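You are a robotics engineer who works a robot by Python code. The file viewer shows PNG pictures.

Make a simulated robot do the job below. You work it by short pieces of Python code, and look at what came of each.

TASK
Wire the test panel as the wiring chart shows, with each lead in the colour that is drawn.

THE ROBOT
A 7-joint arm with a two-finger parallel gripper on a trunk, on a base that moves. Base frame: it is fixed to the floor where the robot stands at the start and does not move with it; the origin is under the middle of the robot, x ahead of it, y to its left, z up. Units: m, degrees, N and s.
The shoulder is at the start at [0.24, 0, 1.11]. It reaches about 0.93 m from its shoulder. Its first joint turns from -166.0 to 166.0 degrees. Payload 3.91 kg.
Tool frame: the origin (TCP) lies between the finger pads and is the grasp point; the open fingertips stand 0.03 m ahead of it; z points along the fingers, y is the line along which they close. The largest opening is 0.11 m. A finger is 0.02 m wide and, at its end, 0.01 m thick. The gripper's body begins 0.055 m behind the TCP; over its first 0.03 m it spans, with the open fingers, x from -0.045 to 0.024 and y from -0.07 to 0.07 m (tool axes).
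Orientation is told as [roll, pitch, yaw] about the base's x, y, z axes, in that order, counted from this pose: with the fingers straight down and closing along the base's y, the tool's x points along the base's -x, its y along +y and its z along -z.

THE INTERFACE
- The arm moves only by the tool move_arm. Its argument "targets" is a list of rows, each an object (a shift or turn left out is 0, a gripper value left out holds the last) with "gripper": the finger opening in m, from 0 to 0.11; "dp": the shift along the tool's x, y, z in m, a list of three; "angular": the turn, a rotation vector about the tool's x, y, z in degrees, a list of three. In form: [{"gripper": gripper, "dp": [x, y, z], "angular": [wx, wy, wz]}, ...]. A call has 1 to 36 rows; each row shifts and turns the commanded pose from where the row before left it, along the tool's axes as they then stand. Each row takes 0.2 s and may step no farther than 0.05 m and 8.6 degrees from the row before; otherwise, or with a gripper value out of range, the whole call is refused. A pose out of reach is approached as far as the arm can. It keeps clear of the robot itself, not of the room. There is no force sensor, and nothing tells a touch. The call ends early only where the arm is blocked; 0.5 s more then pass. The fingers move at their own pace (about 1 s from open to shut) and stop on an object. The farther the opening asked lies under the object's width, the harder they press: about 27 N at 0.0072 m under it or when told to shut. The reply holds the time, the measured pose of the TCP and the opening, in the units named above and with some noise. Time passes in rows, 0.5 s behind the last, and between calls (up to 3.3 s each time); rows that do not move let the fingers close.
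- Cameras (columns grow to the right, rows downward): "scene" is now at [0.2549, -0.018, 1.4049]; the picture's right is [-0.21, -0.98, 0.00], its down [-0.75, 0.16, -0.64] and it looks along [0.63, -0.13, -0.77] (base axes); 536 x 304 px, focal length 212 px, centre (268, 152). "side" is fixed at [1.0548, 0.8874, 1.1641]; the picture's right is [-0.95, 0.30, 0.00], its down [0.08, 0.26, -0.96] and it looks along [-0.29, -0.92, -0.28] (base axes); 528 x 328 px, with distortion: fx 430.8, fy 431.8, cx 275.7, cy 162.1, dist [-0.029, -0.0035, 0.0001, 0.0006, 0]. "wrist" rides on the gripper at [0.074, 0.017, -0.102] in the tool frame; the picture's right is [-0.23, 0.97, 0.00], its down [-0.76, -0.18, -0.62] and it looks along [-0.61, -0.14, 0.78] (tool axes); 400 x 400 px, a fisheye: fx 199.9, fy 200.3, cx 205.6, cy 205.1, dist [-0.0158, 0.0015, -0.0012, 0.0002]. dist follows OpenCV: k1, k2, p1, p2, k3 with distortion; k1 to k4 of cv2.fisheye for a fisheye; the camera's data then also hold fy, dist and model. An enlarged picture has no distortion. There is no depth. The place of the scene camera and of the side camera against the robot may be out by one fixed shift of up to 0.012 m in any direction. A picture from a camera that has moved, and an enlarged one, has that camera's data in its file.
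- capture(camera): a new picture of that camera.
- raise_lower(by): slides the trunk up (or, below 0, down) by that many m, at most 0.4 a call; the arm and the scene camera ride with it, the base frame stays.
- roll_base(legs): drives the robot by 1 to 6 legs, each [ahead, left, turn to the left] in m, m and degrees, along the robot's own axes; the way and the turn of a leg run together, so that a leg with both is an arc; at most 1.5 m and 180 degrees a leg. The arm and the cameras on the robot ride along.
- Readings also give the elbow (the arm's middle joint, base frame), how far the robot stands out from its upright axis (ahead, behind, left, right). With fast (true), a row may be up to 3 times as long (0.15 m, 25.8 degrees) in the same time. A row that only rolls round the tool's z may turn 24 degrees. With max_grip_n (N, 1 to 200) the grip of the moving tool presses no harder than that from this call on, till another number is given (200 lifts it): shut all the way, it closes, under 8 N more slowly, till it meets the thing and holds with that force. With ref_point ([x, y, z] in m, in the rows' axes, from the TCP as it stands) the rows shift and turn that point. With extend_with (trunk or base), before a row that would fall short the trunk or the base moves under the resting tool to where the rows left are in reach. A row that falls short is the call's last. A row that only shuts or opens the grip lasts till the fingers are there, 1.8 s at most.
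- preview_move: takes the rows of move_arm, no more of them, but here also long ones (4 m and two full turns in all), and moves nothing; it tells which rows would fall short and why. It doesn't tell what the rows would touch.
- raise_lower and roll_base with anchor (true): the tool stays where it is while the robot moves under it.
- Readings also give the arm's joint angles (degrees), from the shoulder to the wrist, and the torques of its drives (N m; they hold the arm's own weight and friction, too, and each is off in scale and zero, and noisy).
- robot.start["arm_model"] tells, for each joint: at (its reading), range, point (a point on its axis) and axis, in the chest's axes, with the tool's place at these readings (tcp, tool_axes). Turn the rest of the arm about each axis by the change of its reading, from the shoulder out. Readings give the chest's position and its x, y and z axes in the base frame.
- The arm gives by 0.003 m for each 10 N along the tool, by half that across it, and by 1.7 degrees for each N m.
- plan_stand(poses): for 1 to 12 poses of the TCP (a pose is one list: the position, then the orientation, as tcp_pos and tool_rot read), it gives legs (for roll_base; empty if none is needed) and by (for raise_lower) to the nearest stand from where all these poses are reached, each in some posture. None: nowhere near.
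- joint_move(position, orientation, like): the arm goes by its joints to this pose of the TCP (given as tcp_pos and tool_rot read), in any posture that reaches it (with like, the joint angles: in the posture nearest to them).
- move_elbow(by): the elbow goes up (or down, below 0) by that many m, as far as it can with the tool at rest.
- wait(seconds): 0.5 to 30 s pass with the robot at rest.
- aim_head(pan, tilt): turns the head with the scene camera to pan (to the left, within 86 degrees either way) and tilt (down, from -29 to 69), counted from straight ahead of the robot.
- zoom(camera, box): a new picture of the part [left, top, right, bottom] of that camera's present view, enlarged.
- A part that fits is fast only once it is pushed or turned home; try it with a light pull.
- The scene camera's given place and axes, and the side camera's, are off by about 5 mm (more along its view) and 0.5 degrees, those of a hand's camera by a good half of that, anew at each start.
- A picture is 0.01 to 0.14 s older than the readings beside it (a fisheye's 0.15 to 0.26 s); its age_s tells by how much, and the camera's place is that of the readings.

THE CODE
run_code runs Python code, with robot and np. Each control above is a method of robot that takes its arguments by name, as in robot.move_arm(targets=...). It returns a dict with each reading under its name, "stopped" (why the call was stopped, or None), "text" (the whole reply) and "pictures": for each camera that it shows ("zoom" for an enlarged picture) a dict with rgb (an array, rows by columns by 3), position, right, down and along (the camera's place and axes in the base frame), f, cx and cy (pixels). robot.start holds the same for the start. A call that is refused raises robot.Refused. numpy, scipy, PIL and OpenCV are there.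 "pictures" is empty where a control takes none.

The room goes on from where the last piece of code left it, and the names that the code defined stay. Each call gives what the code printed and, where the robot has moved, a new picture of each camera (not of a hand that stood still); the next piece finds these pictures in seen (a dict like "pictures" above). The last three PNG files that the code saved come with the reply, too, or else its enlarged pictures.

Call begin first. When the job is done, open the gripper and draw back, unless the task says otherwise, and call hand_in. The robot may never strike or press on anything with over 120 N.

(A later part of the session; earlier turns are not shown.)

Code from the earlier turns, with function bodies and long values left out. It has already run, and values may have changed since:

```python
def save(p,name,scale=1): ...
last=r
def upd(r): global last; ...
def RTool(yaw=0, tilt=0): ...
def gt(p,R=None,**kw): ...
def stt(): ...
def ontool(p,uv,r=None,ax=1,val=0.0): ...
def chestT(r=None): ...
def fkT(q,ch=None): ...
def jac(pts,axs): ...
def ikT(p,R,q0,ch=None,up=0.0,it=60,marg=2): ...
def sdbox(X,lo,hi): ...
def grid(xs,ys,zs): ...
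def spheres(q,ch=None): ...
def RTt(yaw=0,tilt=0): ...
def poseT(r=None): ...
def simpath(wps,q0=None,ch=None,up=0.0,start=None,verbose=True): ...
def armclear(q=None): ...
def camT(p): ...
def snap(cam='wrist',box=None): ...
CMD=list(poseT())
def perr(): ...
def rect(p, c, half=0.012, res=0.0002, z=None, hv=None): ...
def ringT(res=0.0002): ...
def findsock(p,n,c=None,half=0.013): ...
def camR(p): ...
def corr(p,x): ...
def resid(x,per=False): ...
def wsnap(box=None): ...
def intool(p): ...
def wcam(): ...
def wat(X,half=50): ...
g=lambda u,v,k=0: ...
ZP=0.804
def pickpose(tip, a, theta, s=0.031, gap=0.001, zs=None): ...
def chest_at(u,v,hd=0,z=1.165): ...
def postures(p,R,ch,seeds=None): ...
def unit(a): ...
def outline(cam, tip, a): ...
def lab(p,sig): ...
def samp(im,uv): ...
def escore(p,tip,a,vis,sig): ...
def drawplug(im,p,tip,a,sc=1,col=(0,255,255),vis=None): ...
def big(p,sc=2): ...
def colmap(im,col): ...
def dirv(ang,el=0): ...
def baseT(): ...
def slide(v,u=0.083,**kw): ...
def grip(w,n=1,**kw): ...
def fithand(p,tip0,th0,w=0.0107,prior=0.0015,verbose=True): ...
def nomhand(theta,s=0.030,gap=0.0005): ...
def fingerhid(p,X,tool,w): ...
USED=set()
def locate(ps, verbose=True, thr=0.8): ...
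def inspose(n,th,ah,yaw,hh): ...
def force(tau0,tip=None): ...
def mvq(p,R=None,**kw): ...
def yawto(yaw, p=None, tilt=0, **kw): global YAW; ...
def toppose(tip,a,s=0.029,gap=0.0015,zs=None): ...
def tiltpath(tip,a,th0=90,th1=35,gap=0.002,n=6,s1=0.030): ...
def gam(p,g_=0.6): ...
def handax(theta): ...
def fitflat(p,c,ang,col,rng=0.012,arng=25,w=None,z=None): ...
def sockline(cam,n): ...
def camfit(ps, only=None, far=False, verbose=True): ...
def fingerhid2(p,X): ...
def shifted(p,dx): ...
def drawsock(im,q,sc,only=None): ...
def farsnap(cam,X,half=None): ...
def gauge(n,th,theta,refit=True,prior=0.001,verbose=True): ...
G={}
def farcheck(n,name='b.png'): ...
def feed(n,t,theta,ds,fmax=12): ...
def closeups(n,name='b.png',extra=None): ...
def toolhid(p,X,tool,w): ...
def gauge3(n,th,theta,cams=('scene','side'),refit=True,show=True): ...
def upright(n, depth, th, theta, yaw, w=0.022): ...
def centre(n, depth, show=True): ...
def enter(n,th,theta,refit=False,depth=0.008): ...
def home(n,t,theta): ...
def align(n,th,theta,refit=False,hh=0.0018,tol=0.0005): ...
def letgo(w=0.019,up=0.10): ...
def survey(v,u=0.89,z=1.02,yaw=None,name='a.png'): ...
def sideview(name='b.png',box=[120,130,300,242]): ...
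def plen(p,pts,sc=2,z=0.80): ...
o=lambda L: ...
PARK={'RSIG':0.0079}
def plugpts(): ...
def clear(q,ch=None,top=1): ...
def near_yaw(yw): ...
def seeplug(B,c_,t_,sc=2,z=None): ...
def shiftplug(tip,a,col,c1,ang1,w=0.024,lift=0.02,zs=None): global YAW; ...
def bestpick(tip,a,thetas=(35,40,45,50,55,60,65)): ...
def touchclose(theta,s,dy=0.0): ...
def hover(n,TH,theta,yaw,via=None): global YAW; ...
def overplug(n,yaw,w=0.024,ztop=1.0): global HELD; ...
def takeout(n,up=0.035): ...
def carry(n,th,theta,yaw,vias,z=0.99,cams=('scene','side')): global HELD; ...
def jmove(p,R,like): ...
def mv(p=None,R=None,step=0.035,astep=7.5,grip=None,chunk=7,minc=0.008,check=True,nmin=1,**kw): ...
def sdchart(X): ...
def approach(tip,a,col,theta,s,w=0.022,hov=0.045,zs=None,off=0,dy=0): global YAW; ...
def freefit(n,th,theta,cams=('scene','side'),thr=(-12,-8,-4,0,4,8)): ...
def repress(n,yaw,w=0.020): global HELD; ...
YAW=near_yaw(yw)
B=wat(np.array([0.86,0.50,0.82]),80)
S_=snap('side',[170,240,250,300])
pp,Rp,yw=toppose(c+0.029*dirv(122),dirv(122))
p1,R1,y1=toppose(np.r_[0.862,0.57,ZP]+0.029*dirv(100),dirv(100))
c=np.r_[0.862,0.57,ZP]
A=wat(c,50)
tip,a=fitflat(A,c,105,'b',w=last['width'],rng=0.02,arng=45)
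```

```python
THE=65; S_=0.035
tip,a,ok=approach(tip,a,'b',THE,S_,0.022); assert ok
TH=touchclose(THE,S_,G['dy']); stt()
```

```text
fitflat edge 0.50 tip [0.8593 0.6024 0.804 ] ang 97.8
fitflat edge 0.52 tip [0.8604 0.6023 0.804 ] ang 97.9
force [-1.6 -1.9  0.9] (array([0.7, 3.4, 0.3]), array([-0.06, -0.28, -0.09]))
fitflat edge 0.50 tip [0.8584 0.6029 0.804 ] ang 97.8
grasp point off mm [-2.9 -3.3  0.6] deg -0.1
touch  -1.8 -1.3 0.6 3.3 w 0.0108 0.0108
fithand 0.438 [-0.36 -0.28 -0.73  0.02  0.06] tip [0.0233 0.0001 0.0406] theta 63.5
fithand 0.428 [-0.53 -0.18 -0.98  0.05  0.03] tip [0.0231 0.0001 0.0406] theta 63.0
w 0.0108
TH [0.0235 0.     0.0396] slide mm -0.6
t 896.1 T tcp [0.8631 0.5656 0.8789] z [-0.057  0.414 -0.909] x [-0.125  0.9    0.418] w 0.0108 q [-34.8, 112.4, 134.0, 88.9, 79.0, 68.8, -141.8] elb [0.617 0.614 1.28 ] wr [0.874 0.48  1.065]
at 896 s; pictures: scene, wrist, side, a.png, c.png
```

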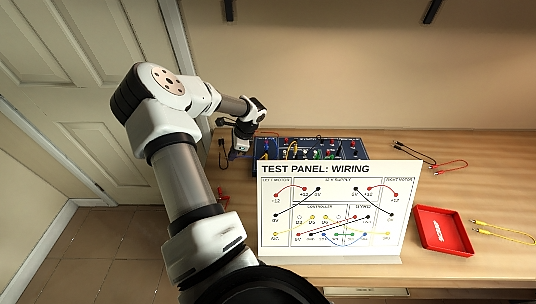

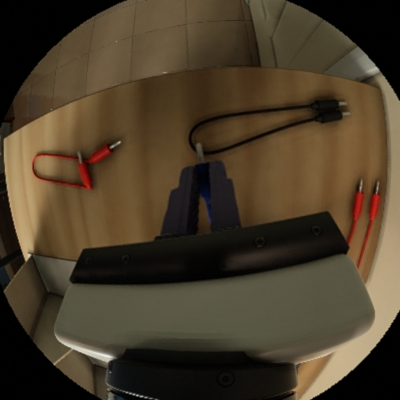

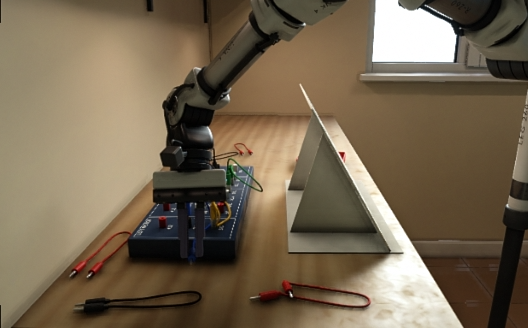

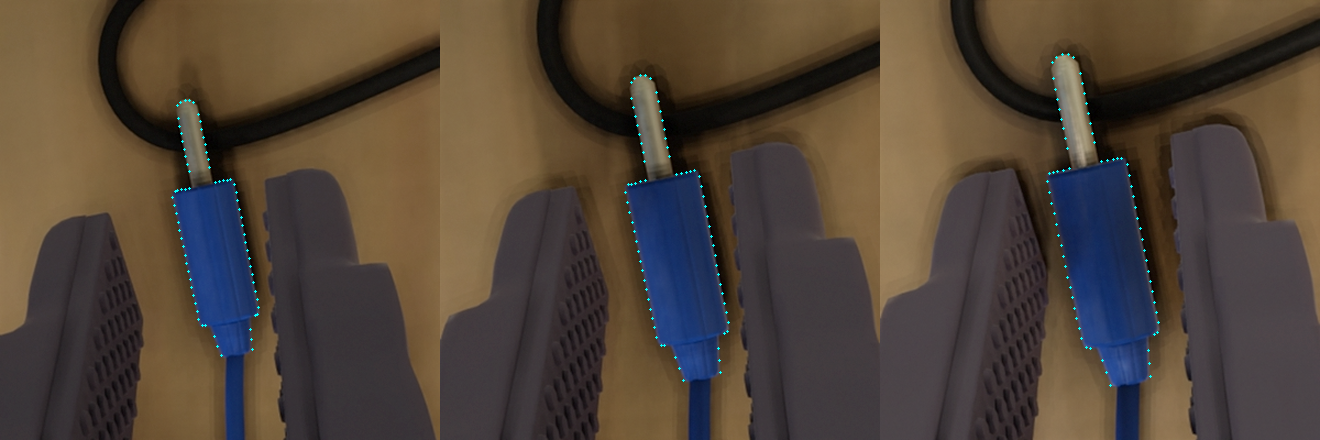

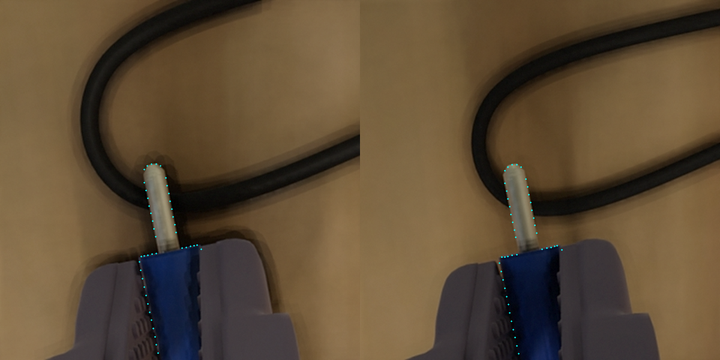

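```python
mv([0.865,0.55,0.96],RTt(YAW,-10),step=0.025)
hover('L12',TH,THE,-90,via=[0.91,0.53,1.0])
e,t,a,im=gauge3('L12',TH,THE,refit=False)
print('3-view tip in hand',G['Rt'].T@(G['tipw']-G['Pt']),'theta %.1f'%np.degrees(np.arcsin((G['Rt'].T@G['axw'])[0])))
save(gam(snap('scene',[220,100,340,180]),0.8),'c.png',1.5)
```

```text
t 902.2 T tcp [0.944  0.4665 0.9032] z [-0.003 -0.908 -0.419] x [ 0.003  0.419 -0.908] w 0.0108 q [-45.0, 72.0, 87.1, 50.7, 39.7, 80.2, -84.3] elb [0.588 0.657 1.056] wr [0.945 0.652 0.989]
[(0.057, 'table', 'cam'), (0.062, 'plugs', 'body')]
tip-socket mm [0.4 1.5 8.7] axis [ 0.002 -0.003 -1.   ] camfix [ 0.2  2.  -2.7] 0.44
  3-view [0.5 1.8 8.8] axis [ 0.002  0.043 -0.999] bias [0.1 0.4 0.  1.3] [('scene', 34)]
3-view tip in hand [0.0236 0.0001 0.0392] theta 67.6
at 904 s; pictures: scene, wrist, side, b.png, c.png
```

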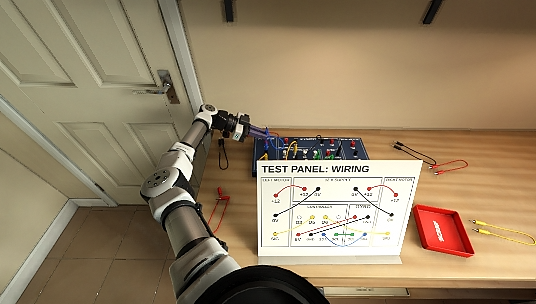

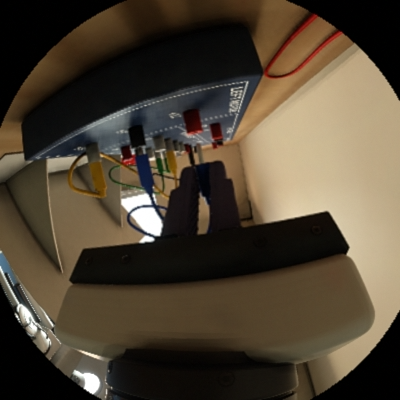

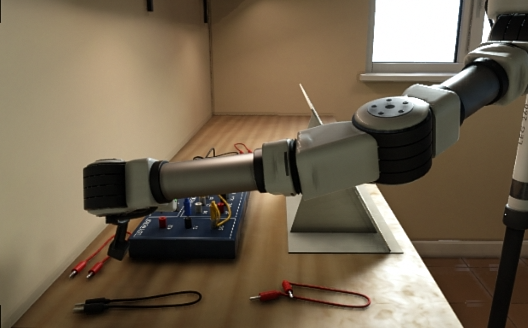

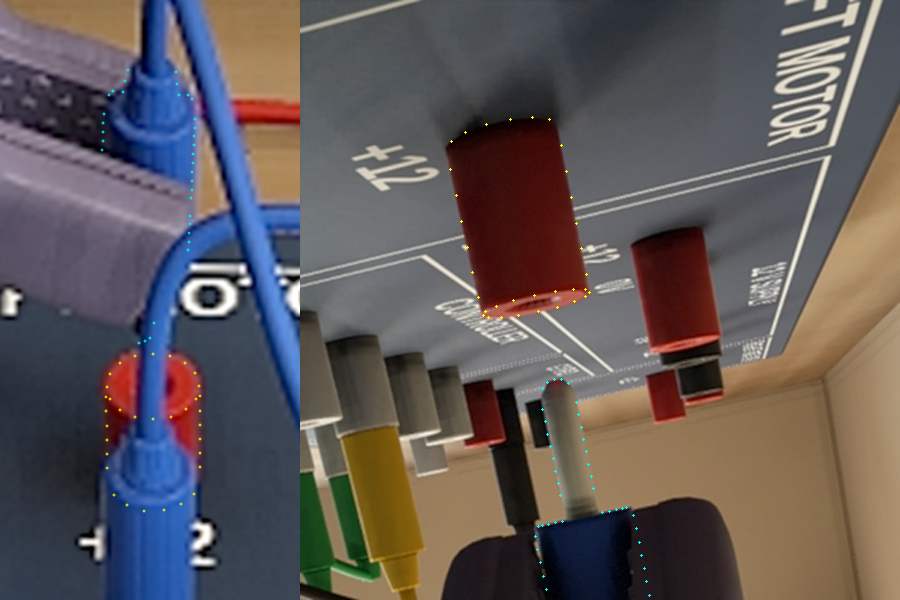

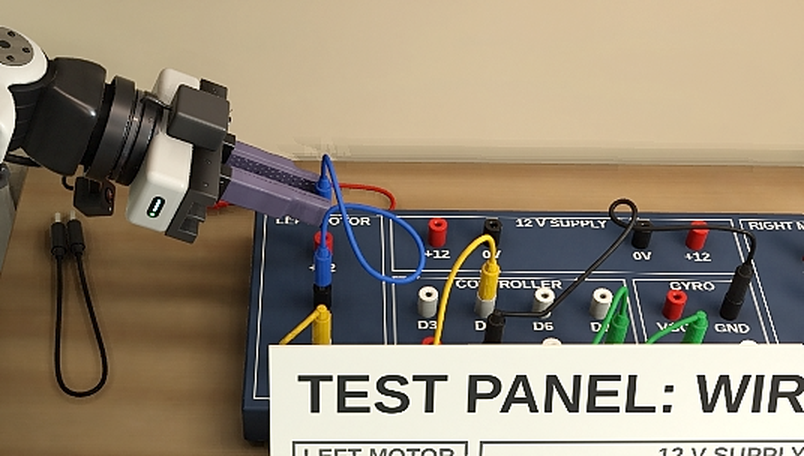

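```python
t,e=enter('L12',TH,THE); PARK['L12']=-e[2]; print(PARK)
letgo(0.022,0.11)
mv([0.90,0.46,1.06],RTt(-90,0)); upd(robot.wait(seconds=0.5))
B=wat(np.array([0.89,0.40,0.88]),70); save(gam(big(B,2),0.8),'b.png'); 
A=gam(snap('side',[140,140,280,260]),0.8); C=gam(snap('scene',[250,115,370,175]),0.8); save(A,'a.png',1.5); save(C,'c.png',1.5)
```

```text
tip-socket mm [0.4 1.5 8.7] axis [ 0.002 -0.003 -1.   ] camfix [ 0.2  2.  -2.6] 0.45
tip-socket mm [-0.4  2.3  3.1] axis [ 0.003 -0.003 -1.   ] camfix [ 0.7  1.2 -2.1] 0.43
tip-socket mm [ 1.1 -0.4  3.4] axis [ 0.001 -0.004 -1.   ] camfix [ 0.6  1.9 -3.6] 0.42
tip-socket mm [-1.2  0.1  1.4] axis [ 0.002 -0.002 -1.   ] camfix [-0.   0.6 -2.8] 0.42
tip-socket mm [-0.4 -0.7  2.6] axis [ 0.003 -0.003 -1.   ] camfix [ 0.7  3.  -3. ] 0.42
tip-socket mm [-0.4  0.4  0.3] axis [ 0.002 -0.003 -1.   ] camfix [-0.9  1.6 -2.7] 0.42
enter  1:[ 0.  0. -0.] 3:[-1.  2.  2.] 5:[-2.  3.  2.]
tip-socket mm [ 0.2  1.2 -3.7] axis [ 0.    -0.002 -1.   ] camfix [ 0.3  1.4 -1.4] 0.41
tip-socket mm [ 0.1  1.3 -6.7] axis [-0.001 -0.003 -1.   ] camfix [-0.1  1.7 -1.6] 0.38
tip-socket mm [ 0.2  1.4 -7.5] axis [-0.    -0.004 -1.   ] camfix [ 0.6  2.3 -1.2] 0.38
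{'L0V': np.float64(0.007670011007739119), 'L12': np.float64(0.007486937610114874)}
0.0214
at 926 s; pictures: scene, wrist, side, b.png, a.png, c.png
```

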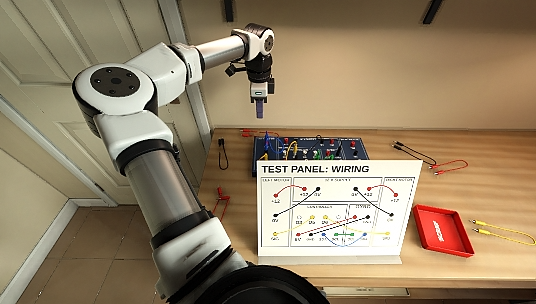

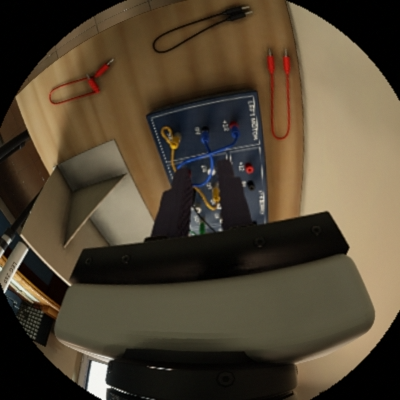

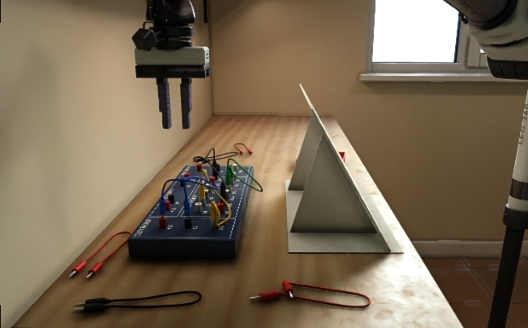

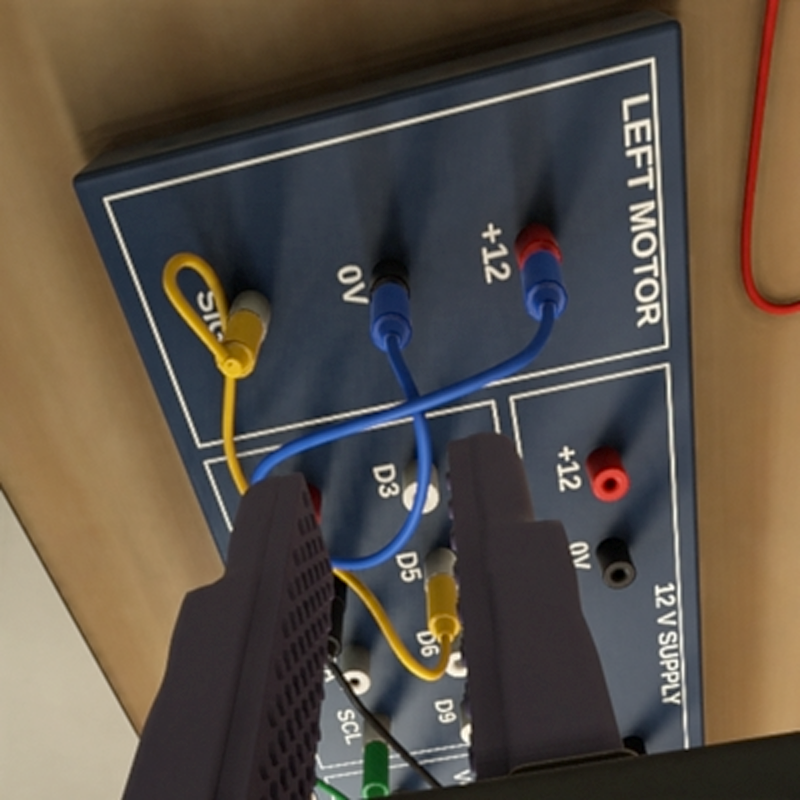

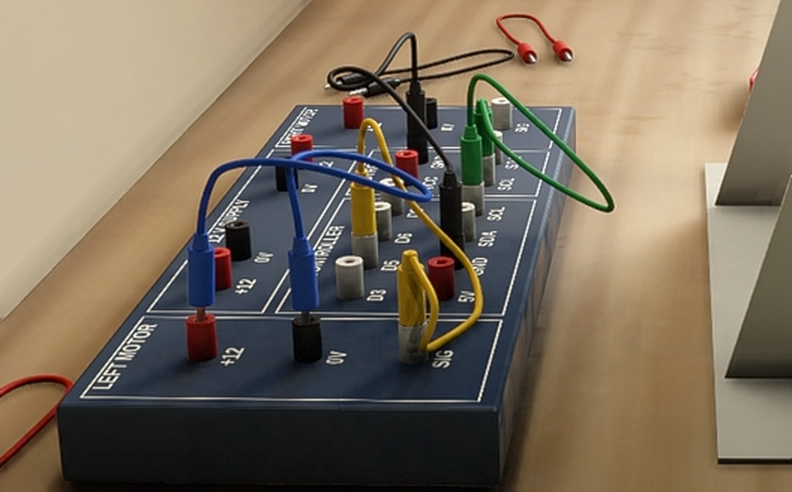

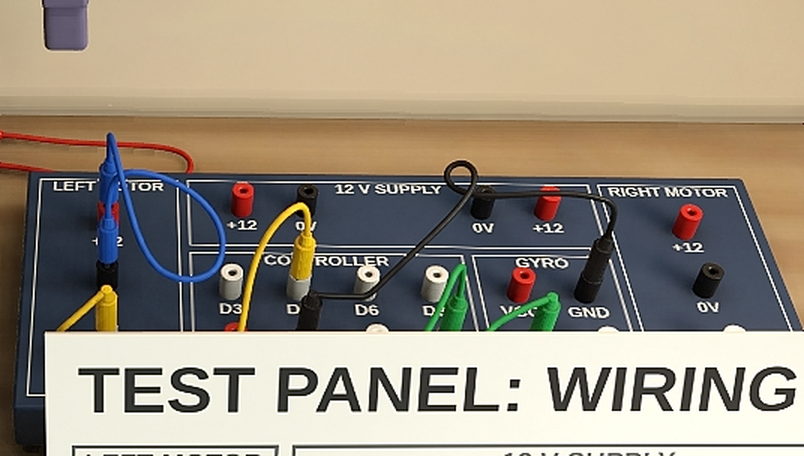

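```python
yawto(-150,[0.83,0.25,1.06],grip=0.0); upd(robot.wait(seconds=0.5)); stt(); print(clear(last['joint angles'],top=2))
B=wat(np.array([0.87,0.27,0.87]),75); save(gam(big(B,2.2),0.75),'b.png')
```

```text
t 928.8 T tcp [0.8304 0.2505 1.0629] z [ 0.    -0.008 -1.   ] x [ 0.866  0.5   -0.003] w 0.0 q [-26.2, 109.7, 94.4, 91.4, 70.2, 85.1, -93.7] elb [0.642 0.562 1.284] wr [0.831 0.252 1.267]
[(0.055, 'shelf', 'wrist'), (0.102, 'chart', 'body')]
at 929 s; pictures: scene, wrist, side, b.png
```

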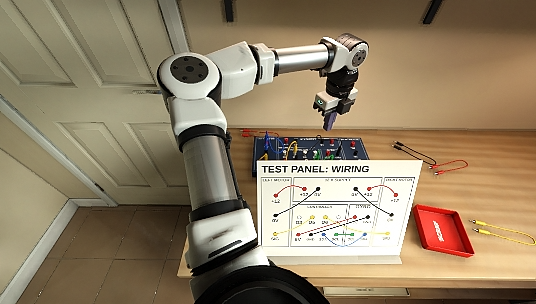

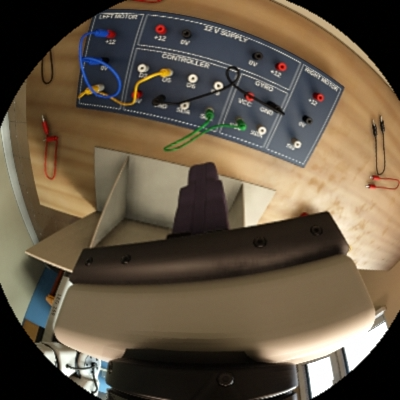

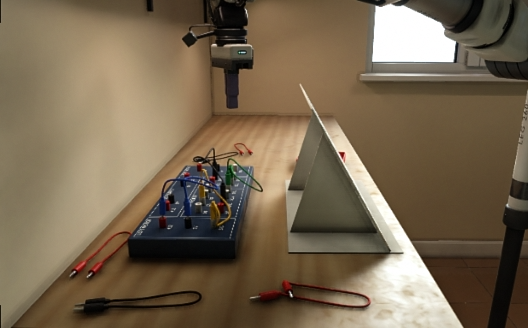

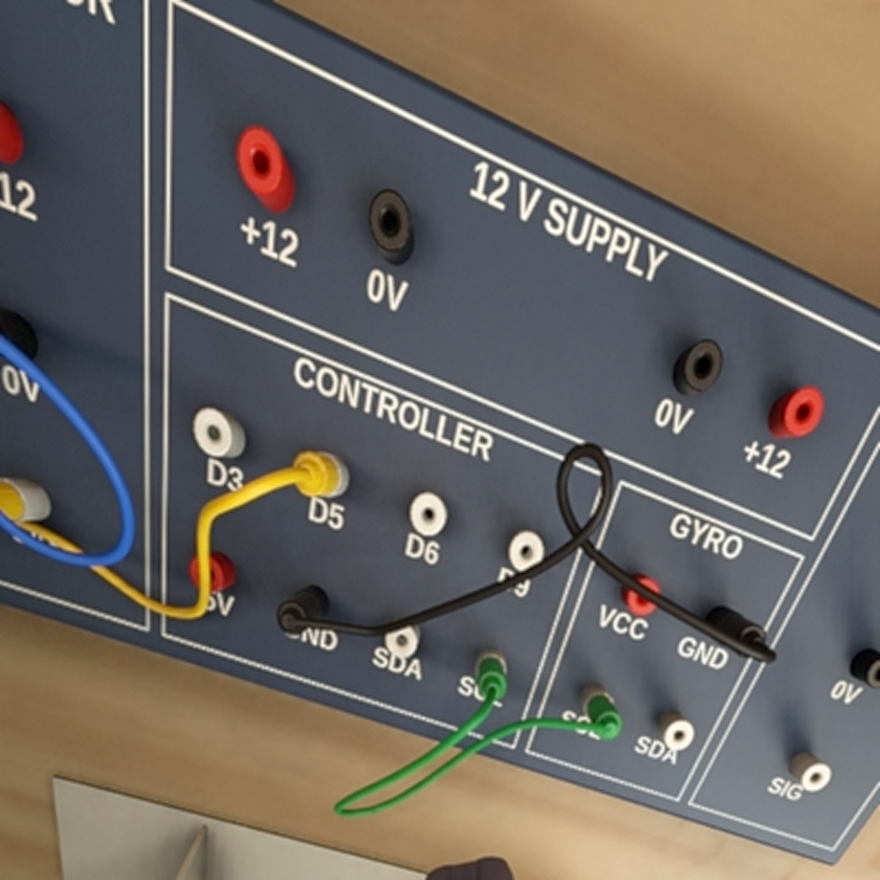

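```python
mv([0.90,0.40,1.03],grip=0.024)
overplug('L12',-145); stt(); print(clear(last['joint angles'],top=2))
save(gam(snap('side',[130,150,250,250]),0.8),'c.png',1.3)
```

```text
tip-socket mm [-0.3 -0.4 23. ] axis [-0.002 -0.006 -1.   ] camfix [ 0.   0.5 -0.6] 0.44
tip-socket mm [ 1.1  1.2 -8.4] axis [-0.001 -0.007 -1.   ] camfix [ 1.1 -0.6 -1.5] 0.47
tip-socket mm [-0.5  0.1 -7.1] axis [-0.003 -0.007 -1.   ] camfix [ 1.2  0.8 -0.9] 0.46
t 935.7 T tcp [0.9439 0.4407 0.903 ] z [-0.001 -0.007 -1.   ] x [ 0.822  0.569 -0.005] w 0.0236 q [-34.6, 94.5, 105.6, 71.7, 80.3, 76.6, -70.1] elb [0.637 0.618 1.184] wr [0.944 0.441 1.107]
[(0.021, 'plugs', 'body'), (0.043, 'wall', 'cam')]
at 936 s; pictures: scene, wrist, side, a.png, c.png
```

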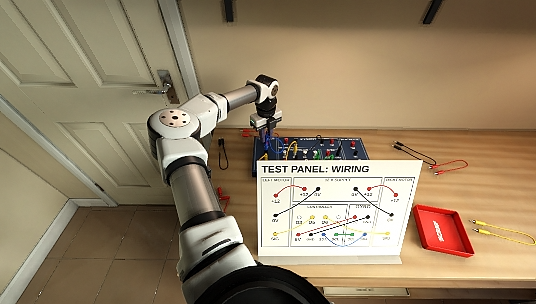

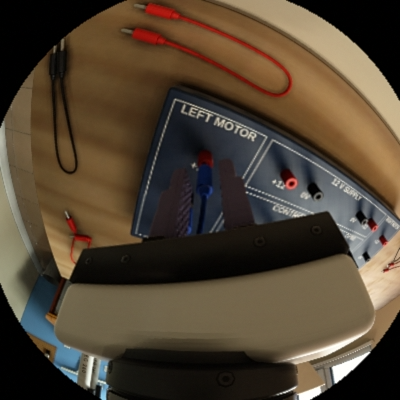

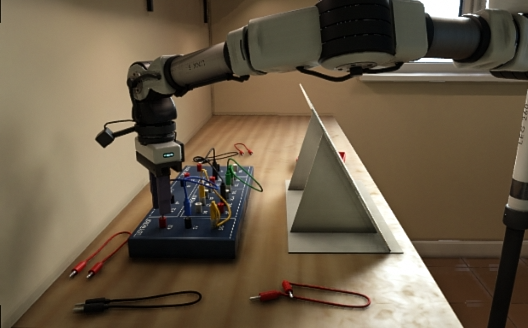

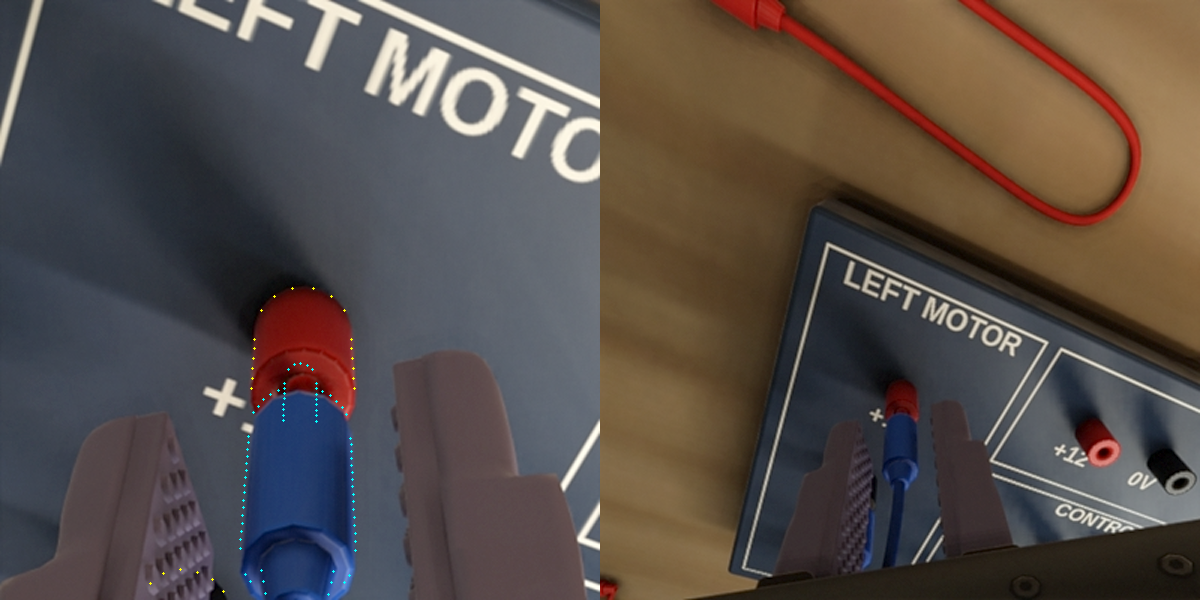

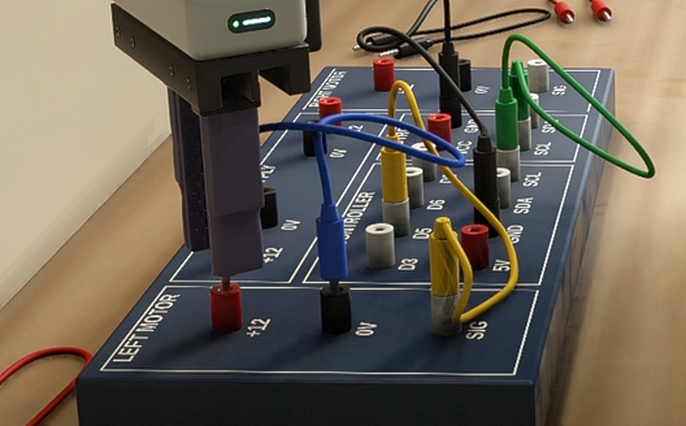

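```python
th,THE=takeout('L12'); HELD=None
mv([0.94,0.435,1.0],step=0.025)
for p_ in ([0.89,0.405,1.01],[0.85,0.35,1.01],[0.84,0.295,1.0]): mv(p_,step=0.02)
upd(robot.wait(seconds=0.5)); save(gam(snap('side',[140,130,280,250]),0.8),'a.png',1.5); save(gam(snap('scene',[250,105,370,175]),0.8),'b.png',1.5)
```

```text
0.0107 0.0107
tip-socket mm [-0.1 -0.1 -7. ] axis [-0.002 -0.009 -1.   ] camfix [ 1.3  0.9 -0.8] 0.45
pull  [ 2. -2. -3.] [-1.  1.  1.] [-0.  1. -1.] [-1.  1.  0.] [-0.  1. -0.]
fithand 0.245 [-1.72 -0.89  1.6   0.06  0.06] tip [0.0009 0.0001 0.0527] theta 3.2
from socket [0.0002 0.     0.0545] -> tip [0.0005 0.     0.0535] theta 3.2
at 947 s; pictures: scene, wrist, side, c.png, a.png, b.png
```

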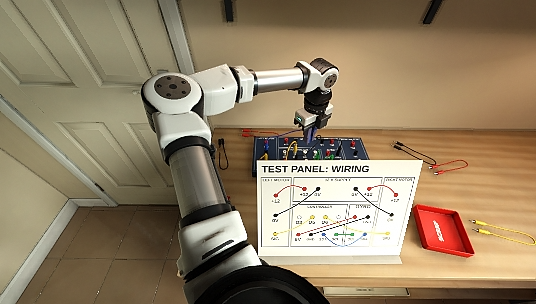

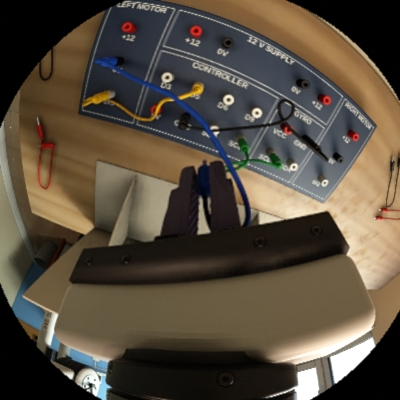

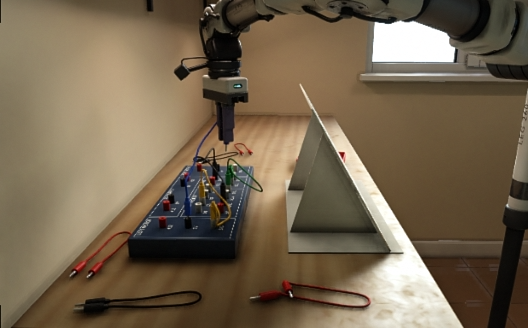

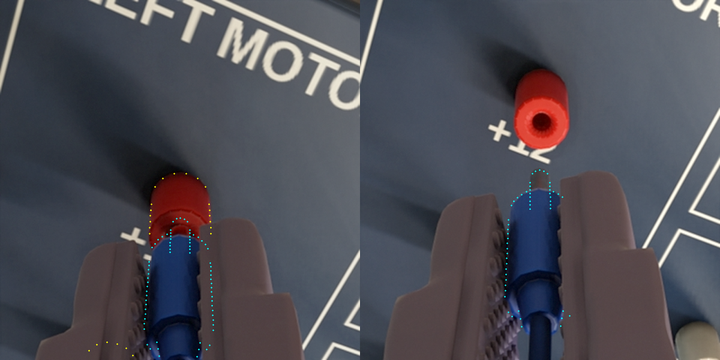

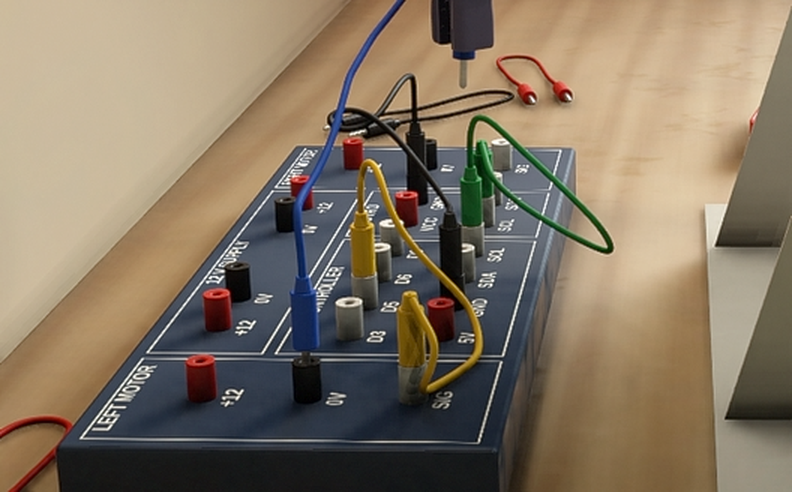

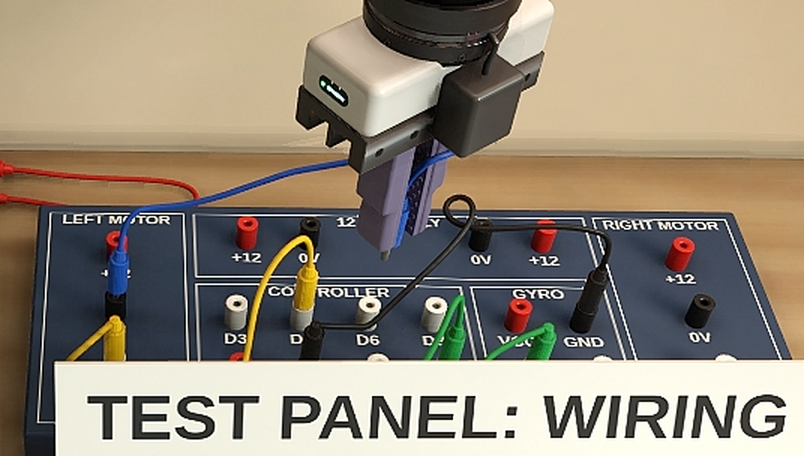

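```python
th=np.array([0.0003,0,0.054]); THE=2.0
carry('SDA',th,THE,-145,[],z=0.98)
save(gam(snap('side',[140,130,280,250]),0.8),'a.png',1.5); save(gam(snap('scene',[250,105,370,175]),0.8),'c.png',1.5)
```

```text
t 949.1 T tcp [0.8458 0.2924 0.9229] z [-0.025 -0.022 -0.999] x [ 0.82   0.572 -0.033] w 0.0107 q [-29.3, 98.6, 104.1, 92.0, 79.7, 75.3, -95.1] elb [0.651 0.589 1.21 ] wr [0.852 0.298 1.127]
[(0.048, 'plugs', 'body'), (0.066, 'chart', 'fore')]
tip-socket mm [ 0.5  3.8 12.8] axis [ 0.004 -0.002 -1.   ] camfix [ 0.5  0.4 -1.2] 0.43
  3-view [ 0.5  3.8 12.2] axis [ 0.033  0.018 -0.999] bias [-0.  -0.1 -0.6  1. ] [('scene', 34), ('side', 33)]
3-view tip in hand [0.0003 0.     0.0546] theta 4.0
at 950 s; pictures: scene, wrist, side, b.png, a.png, c.png
```

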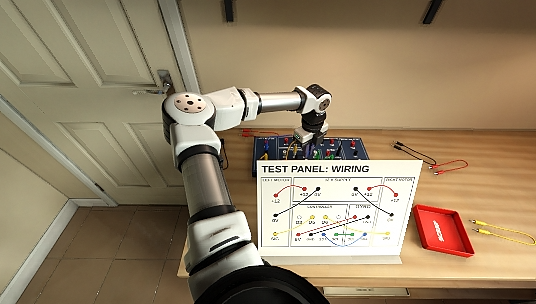

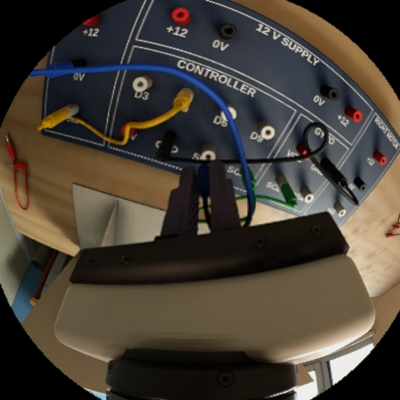

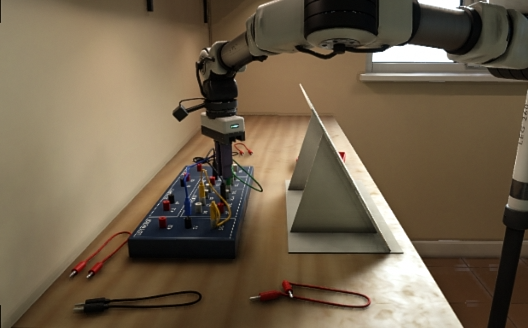

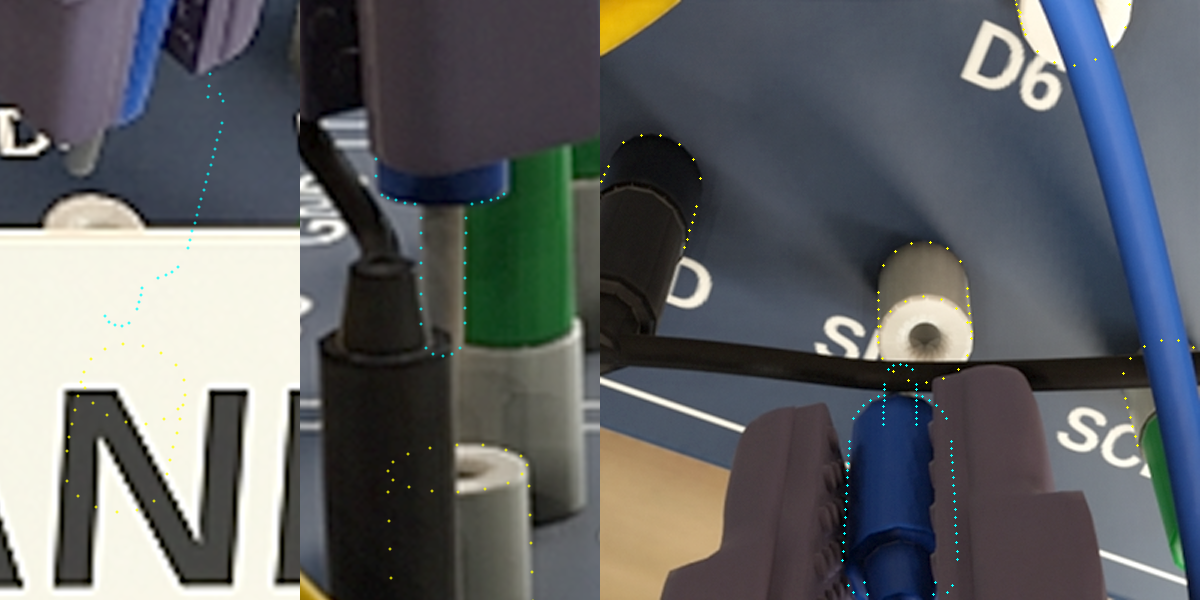

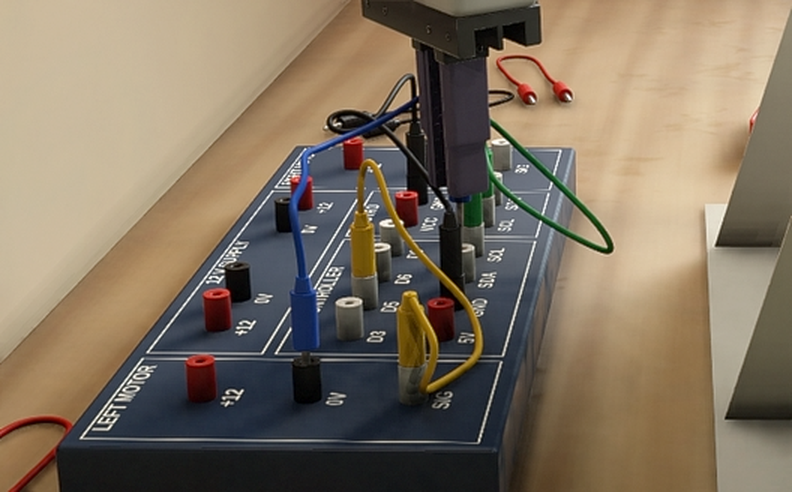

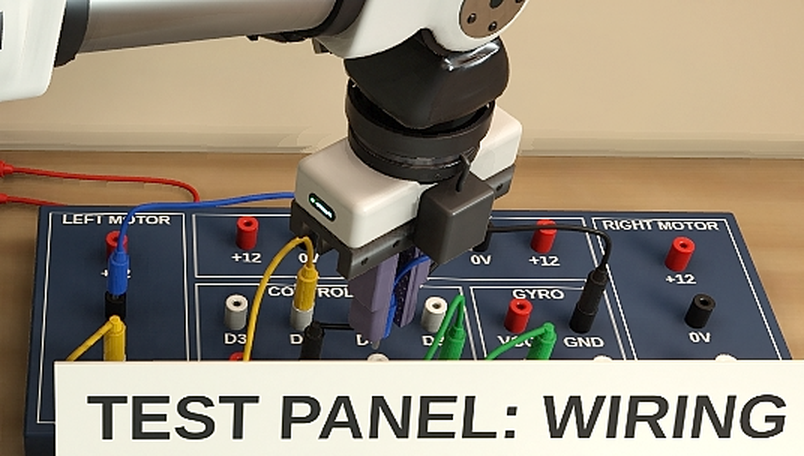

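```python
t,e=enter('SDA',th,THE); e=home('SDA',t,THE)
save(gam(snap('side',[190,160,250,220]),0.8),'c.png',1.0)
```

```text
tip-socket mm [ 0.5  3.9 13.1] axis [ 0.004 -0.002 -1.   ] camfix [ 0.5  0.4 -1. ] 0.42
tip-socket mm [-0.8 -1.2  1.4] axis [ 0.003 -0.004 -1.   ] camfix [ 0.5  1.5 -1.3] 0.40
tip-socket mm [ 0.5 -1.1  0.9] axis [ 0.003 -0.004 -1.   ] camfix [ 1.4 -0.3 -0.4] 0.42
tip-socket mm [-0.2  0.1  1.7] axis [ 0.002 -0.003 -1.   ] camfix [ 1.4 -0.2 -0.1] 0.42
enter  1:[0. 0. 1.] 3:[ 1. -2.  2.] 5:[ 3. -3.  2.]
tip-socket mm [-0.1 -0.  -3.5] axis [ 0.009 -0.01  -1.   ] camfix [ 0.9  0.1 -1.4] 0.40
tip-socket mm [ 0.1 -0.1 -8.6] axis [ 0.005 -0.004 -1.   ] camfix [-0.  -0.4 -0.8] 0.41
home  11:4 13:6 15:7 17:10 19:8 21:9 23:14 25:16
tip-socket mm [  0.2  -0.1 -15.4] axis [ 0.007 -0.005 -1.   ] camfix [ 0.3 -0.5 -0.7] 0.43
tip-socket mm [  0.2  -0.1 -15.4] axis [ 0.002 -0.002 -1.   ] camfix [ 1.3 -1.  -0.9] 0.42
light pull -5.3 N, moved -0.1 mm
tip-socket mm [  0.2  -0.1 -15.5] axis [ 0.003 -0.003 -1.   ] camfix [ 1.3 -1.  -0.9] 0.43
at 967 s; pictures: scene, wrist, side, a.png, c.png
```

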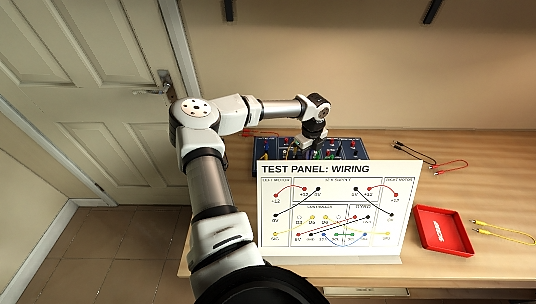

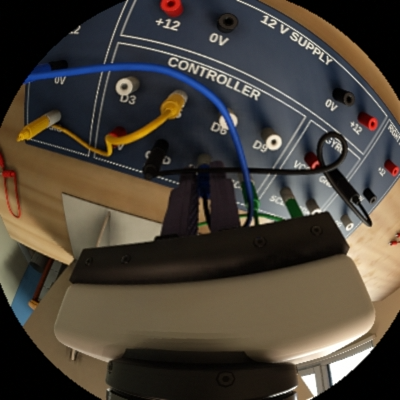

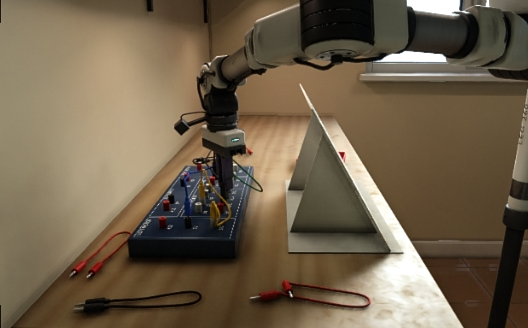

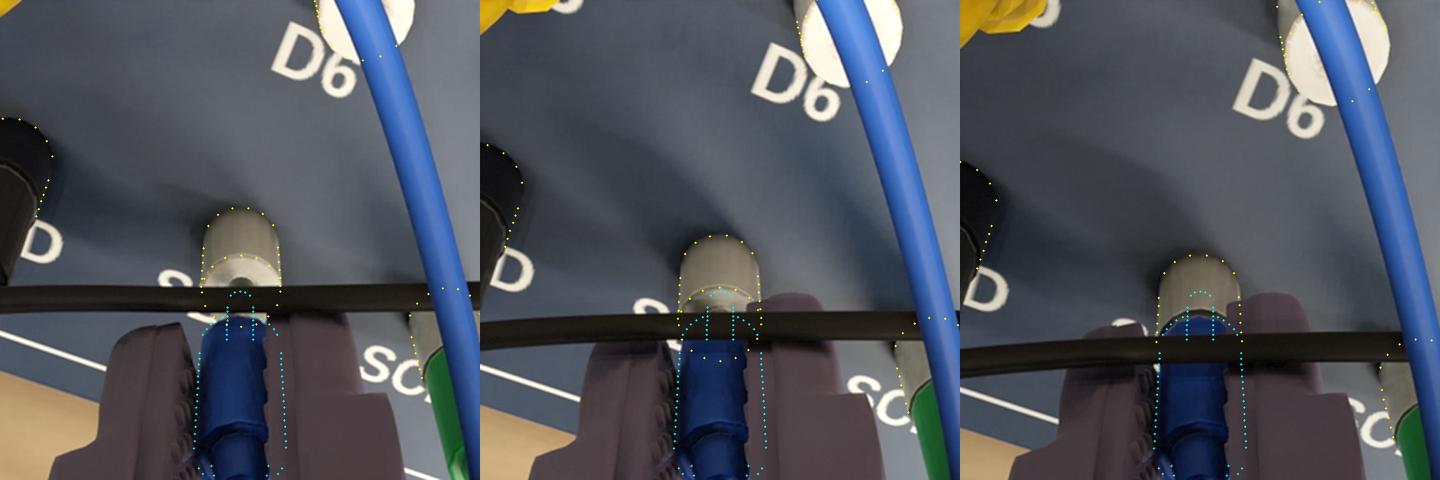

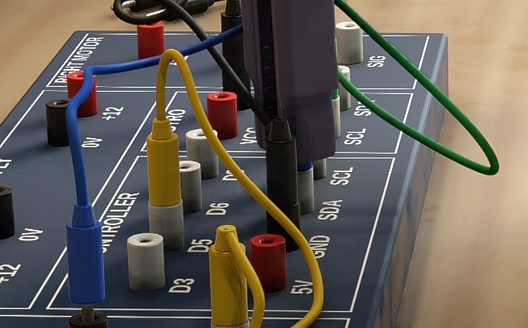

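```python
letgo(0.018,0.11); upd(robot.wait(seconds=0.5))
yawto(-120,[0.87,0.38,1.04]); upd(robot.wait(seconds=0.5))
B=wat(np.array([0.88,0.36,0.88]),75); save(gam(big(B,2),0.75),'b.png')
save(gam(snap('side',[140,140,280,260]),0.8),'a.png',1.5); save(gam(snap('scene',[250,115,370,175]),0.8),'c.png',1.5)
```

```text
0.018
at 974 s; pictures: scene, wrist, side, b.png, a.png, c.png
```

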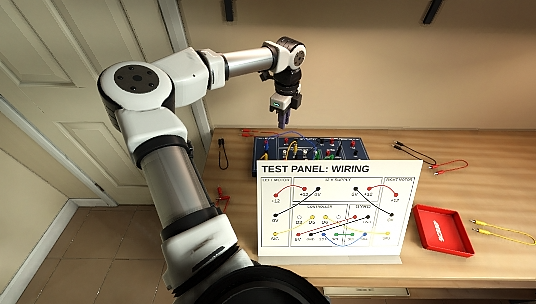

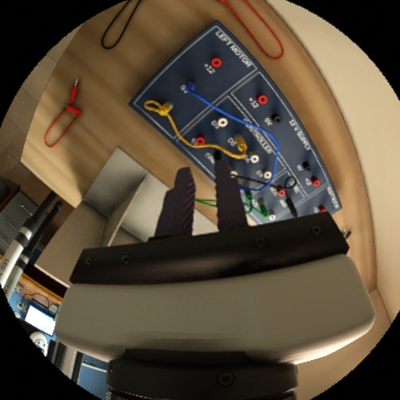

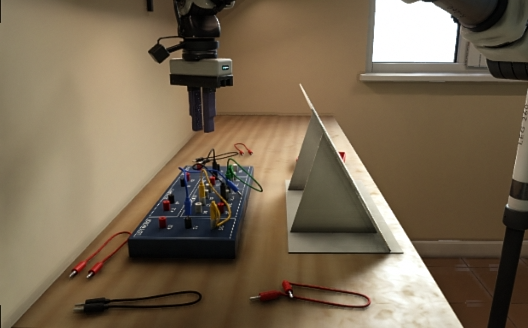

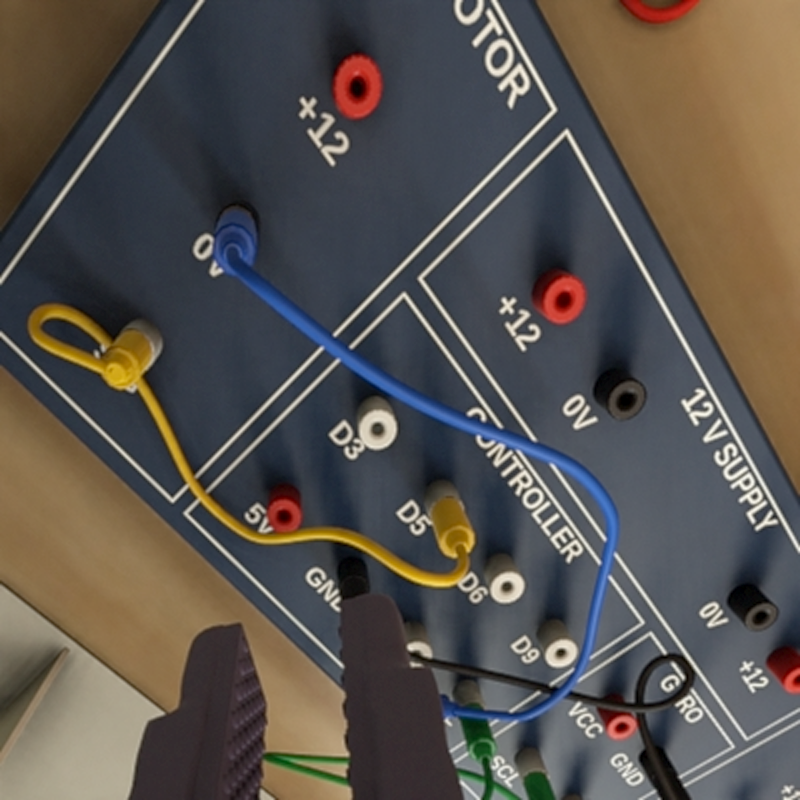

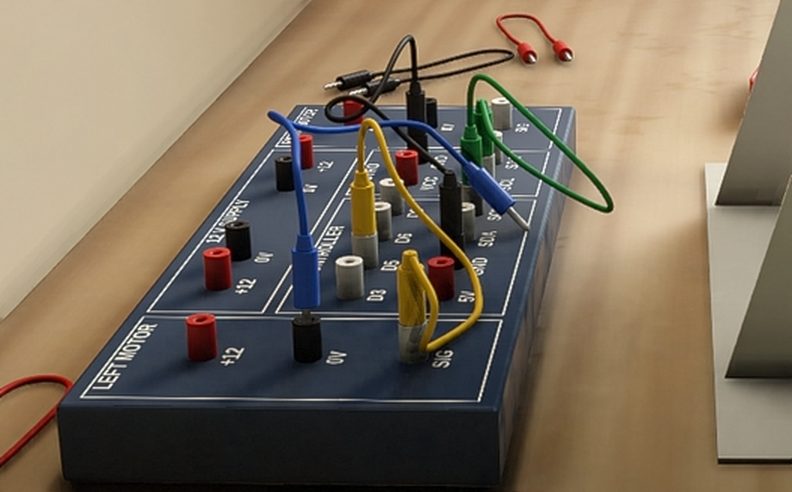

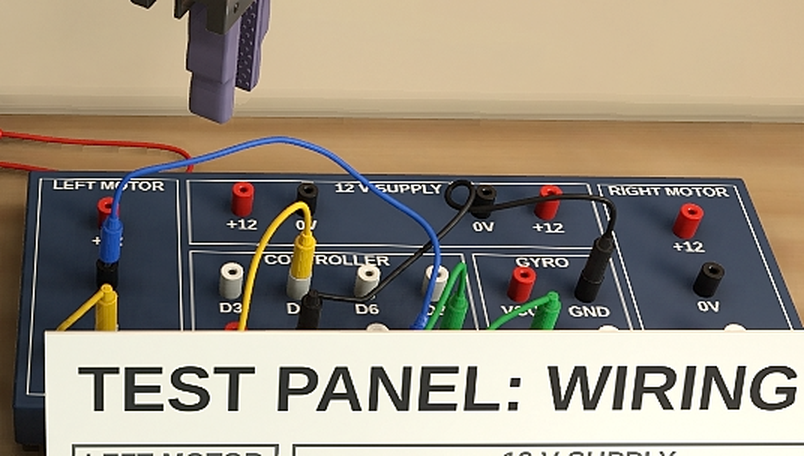

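```python
USED.discard('SDA')
yawto(-180,[0.79,0.27,1.03],grip=0.03); upd(robot.wait(seconds=0.5)); stt(); print(clear(last['joint angles'],top=2))
B=wat(np.array([0.85,0.27,0.88]),45); save(gam(big(B,2),0.75),'b.png')
S1=snap('side',[190,160,260,220]); save(gam(big(S1,1.5),0.8),'a.png'); print(B['rgb'].shape,S1['rgb'].shape)
```

```text
t 977.4 T tcp [0.7913 0.2731 1.0318] z [-0.    -0.002 -1.   ] x [ 1.    -0.003  0.   ] w 0.0297 q [-32.4, 108.0, 94.0, 103.0, 73.2, 82.2, -68.9] elb [0.63  0.595 1.274] wr [0.791 0.273 1.236]
[(0.062, 'chart', 'body'), (0.094, 'shelf', 'wrist')]
(400, 400, 3) (328, 528, 3)
at 977 s; pictures: scene, wrist, side, b.png, a.png
```

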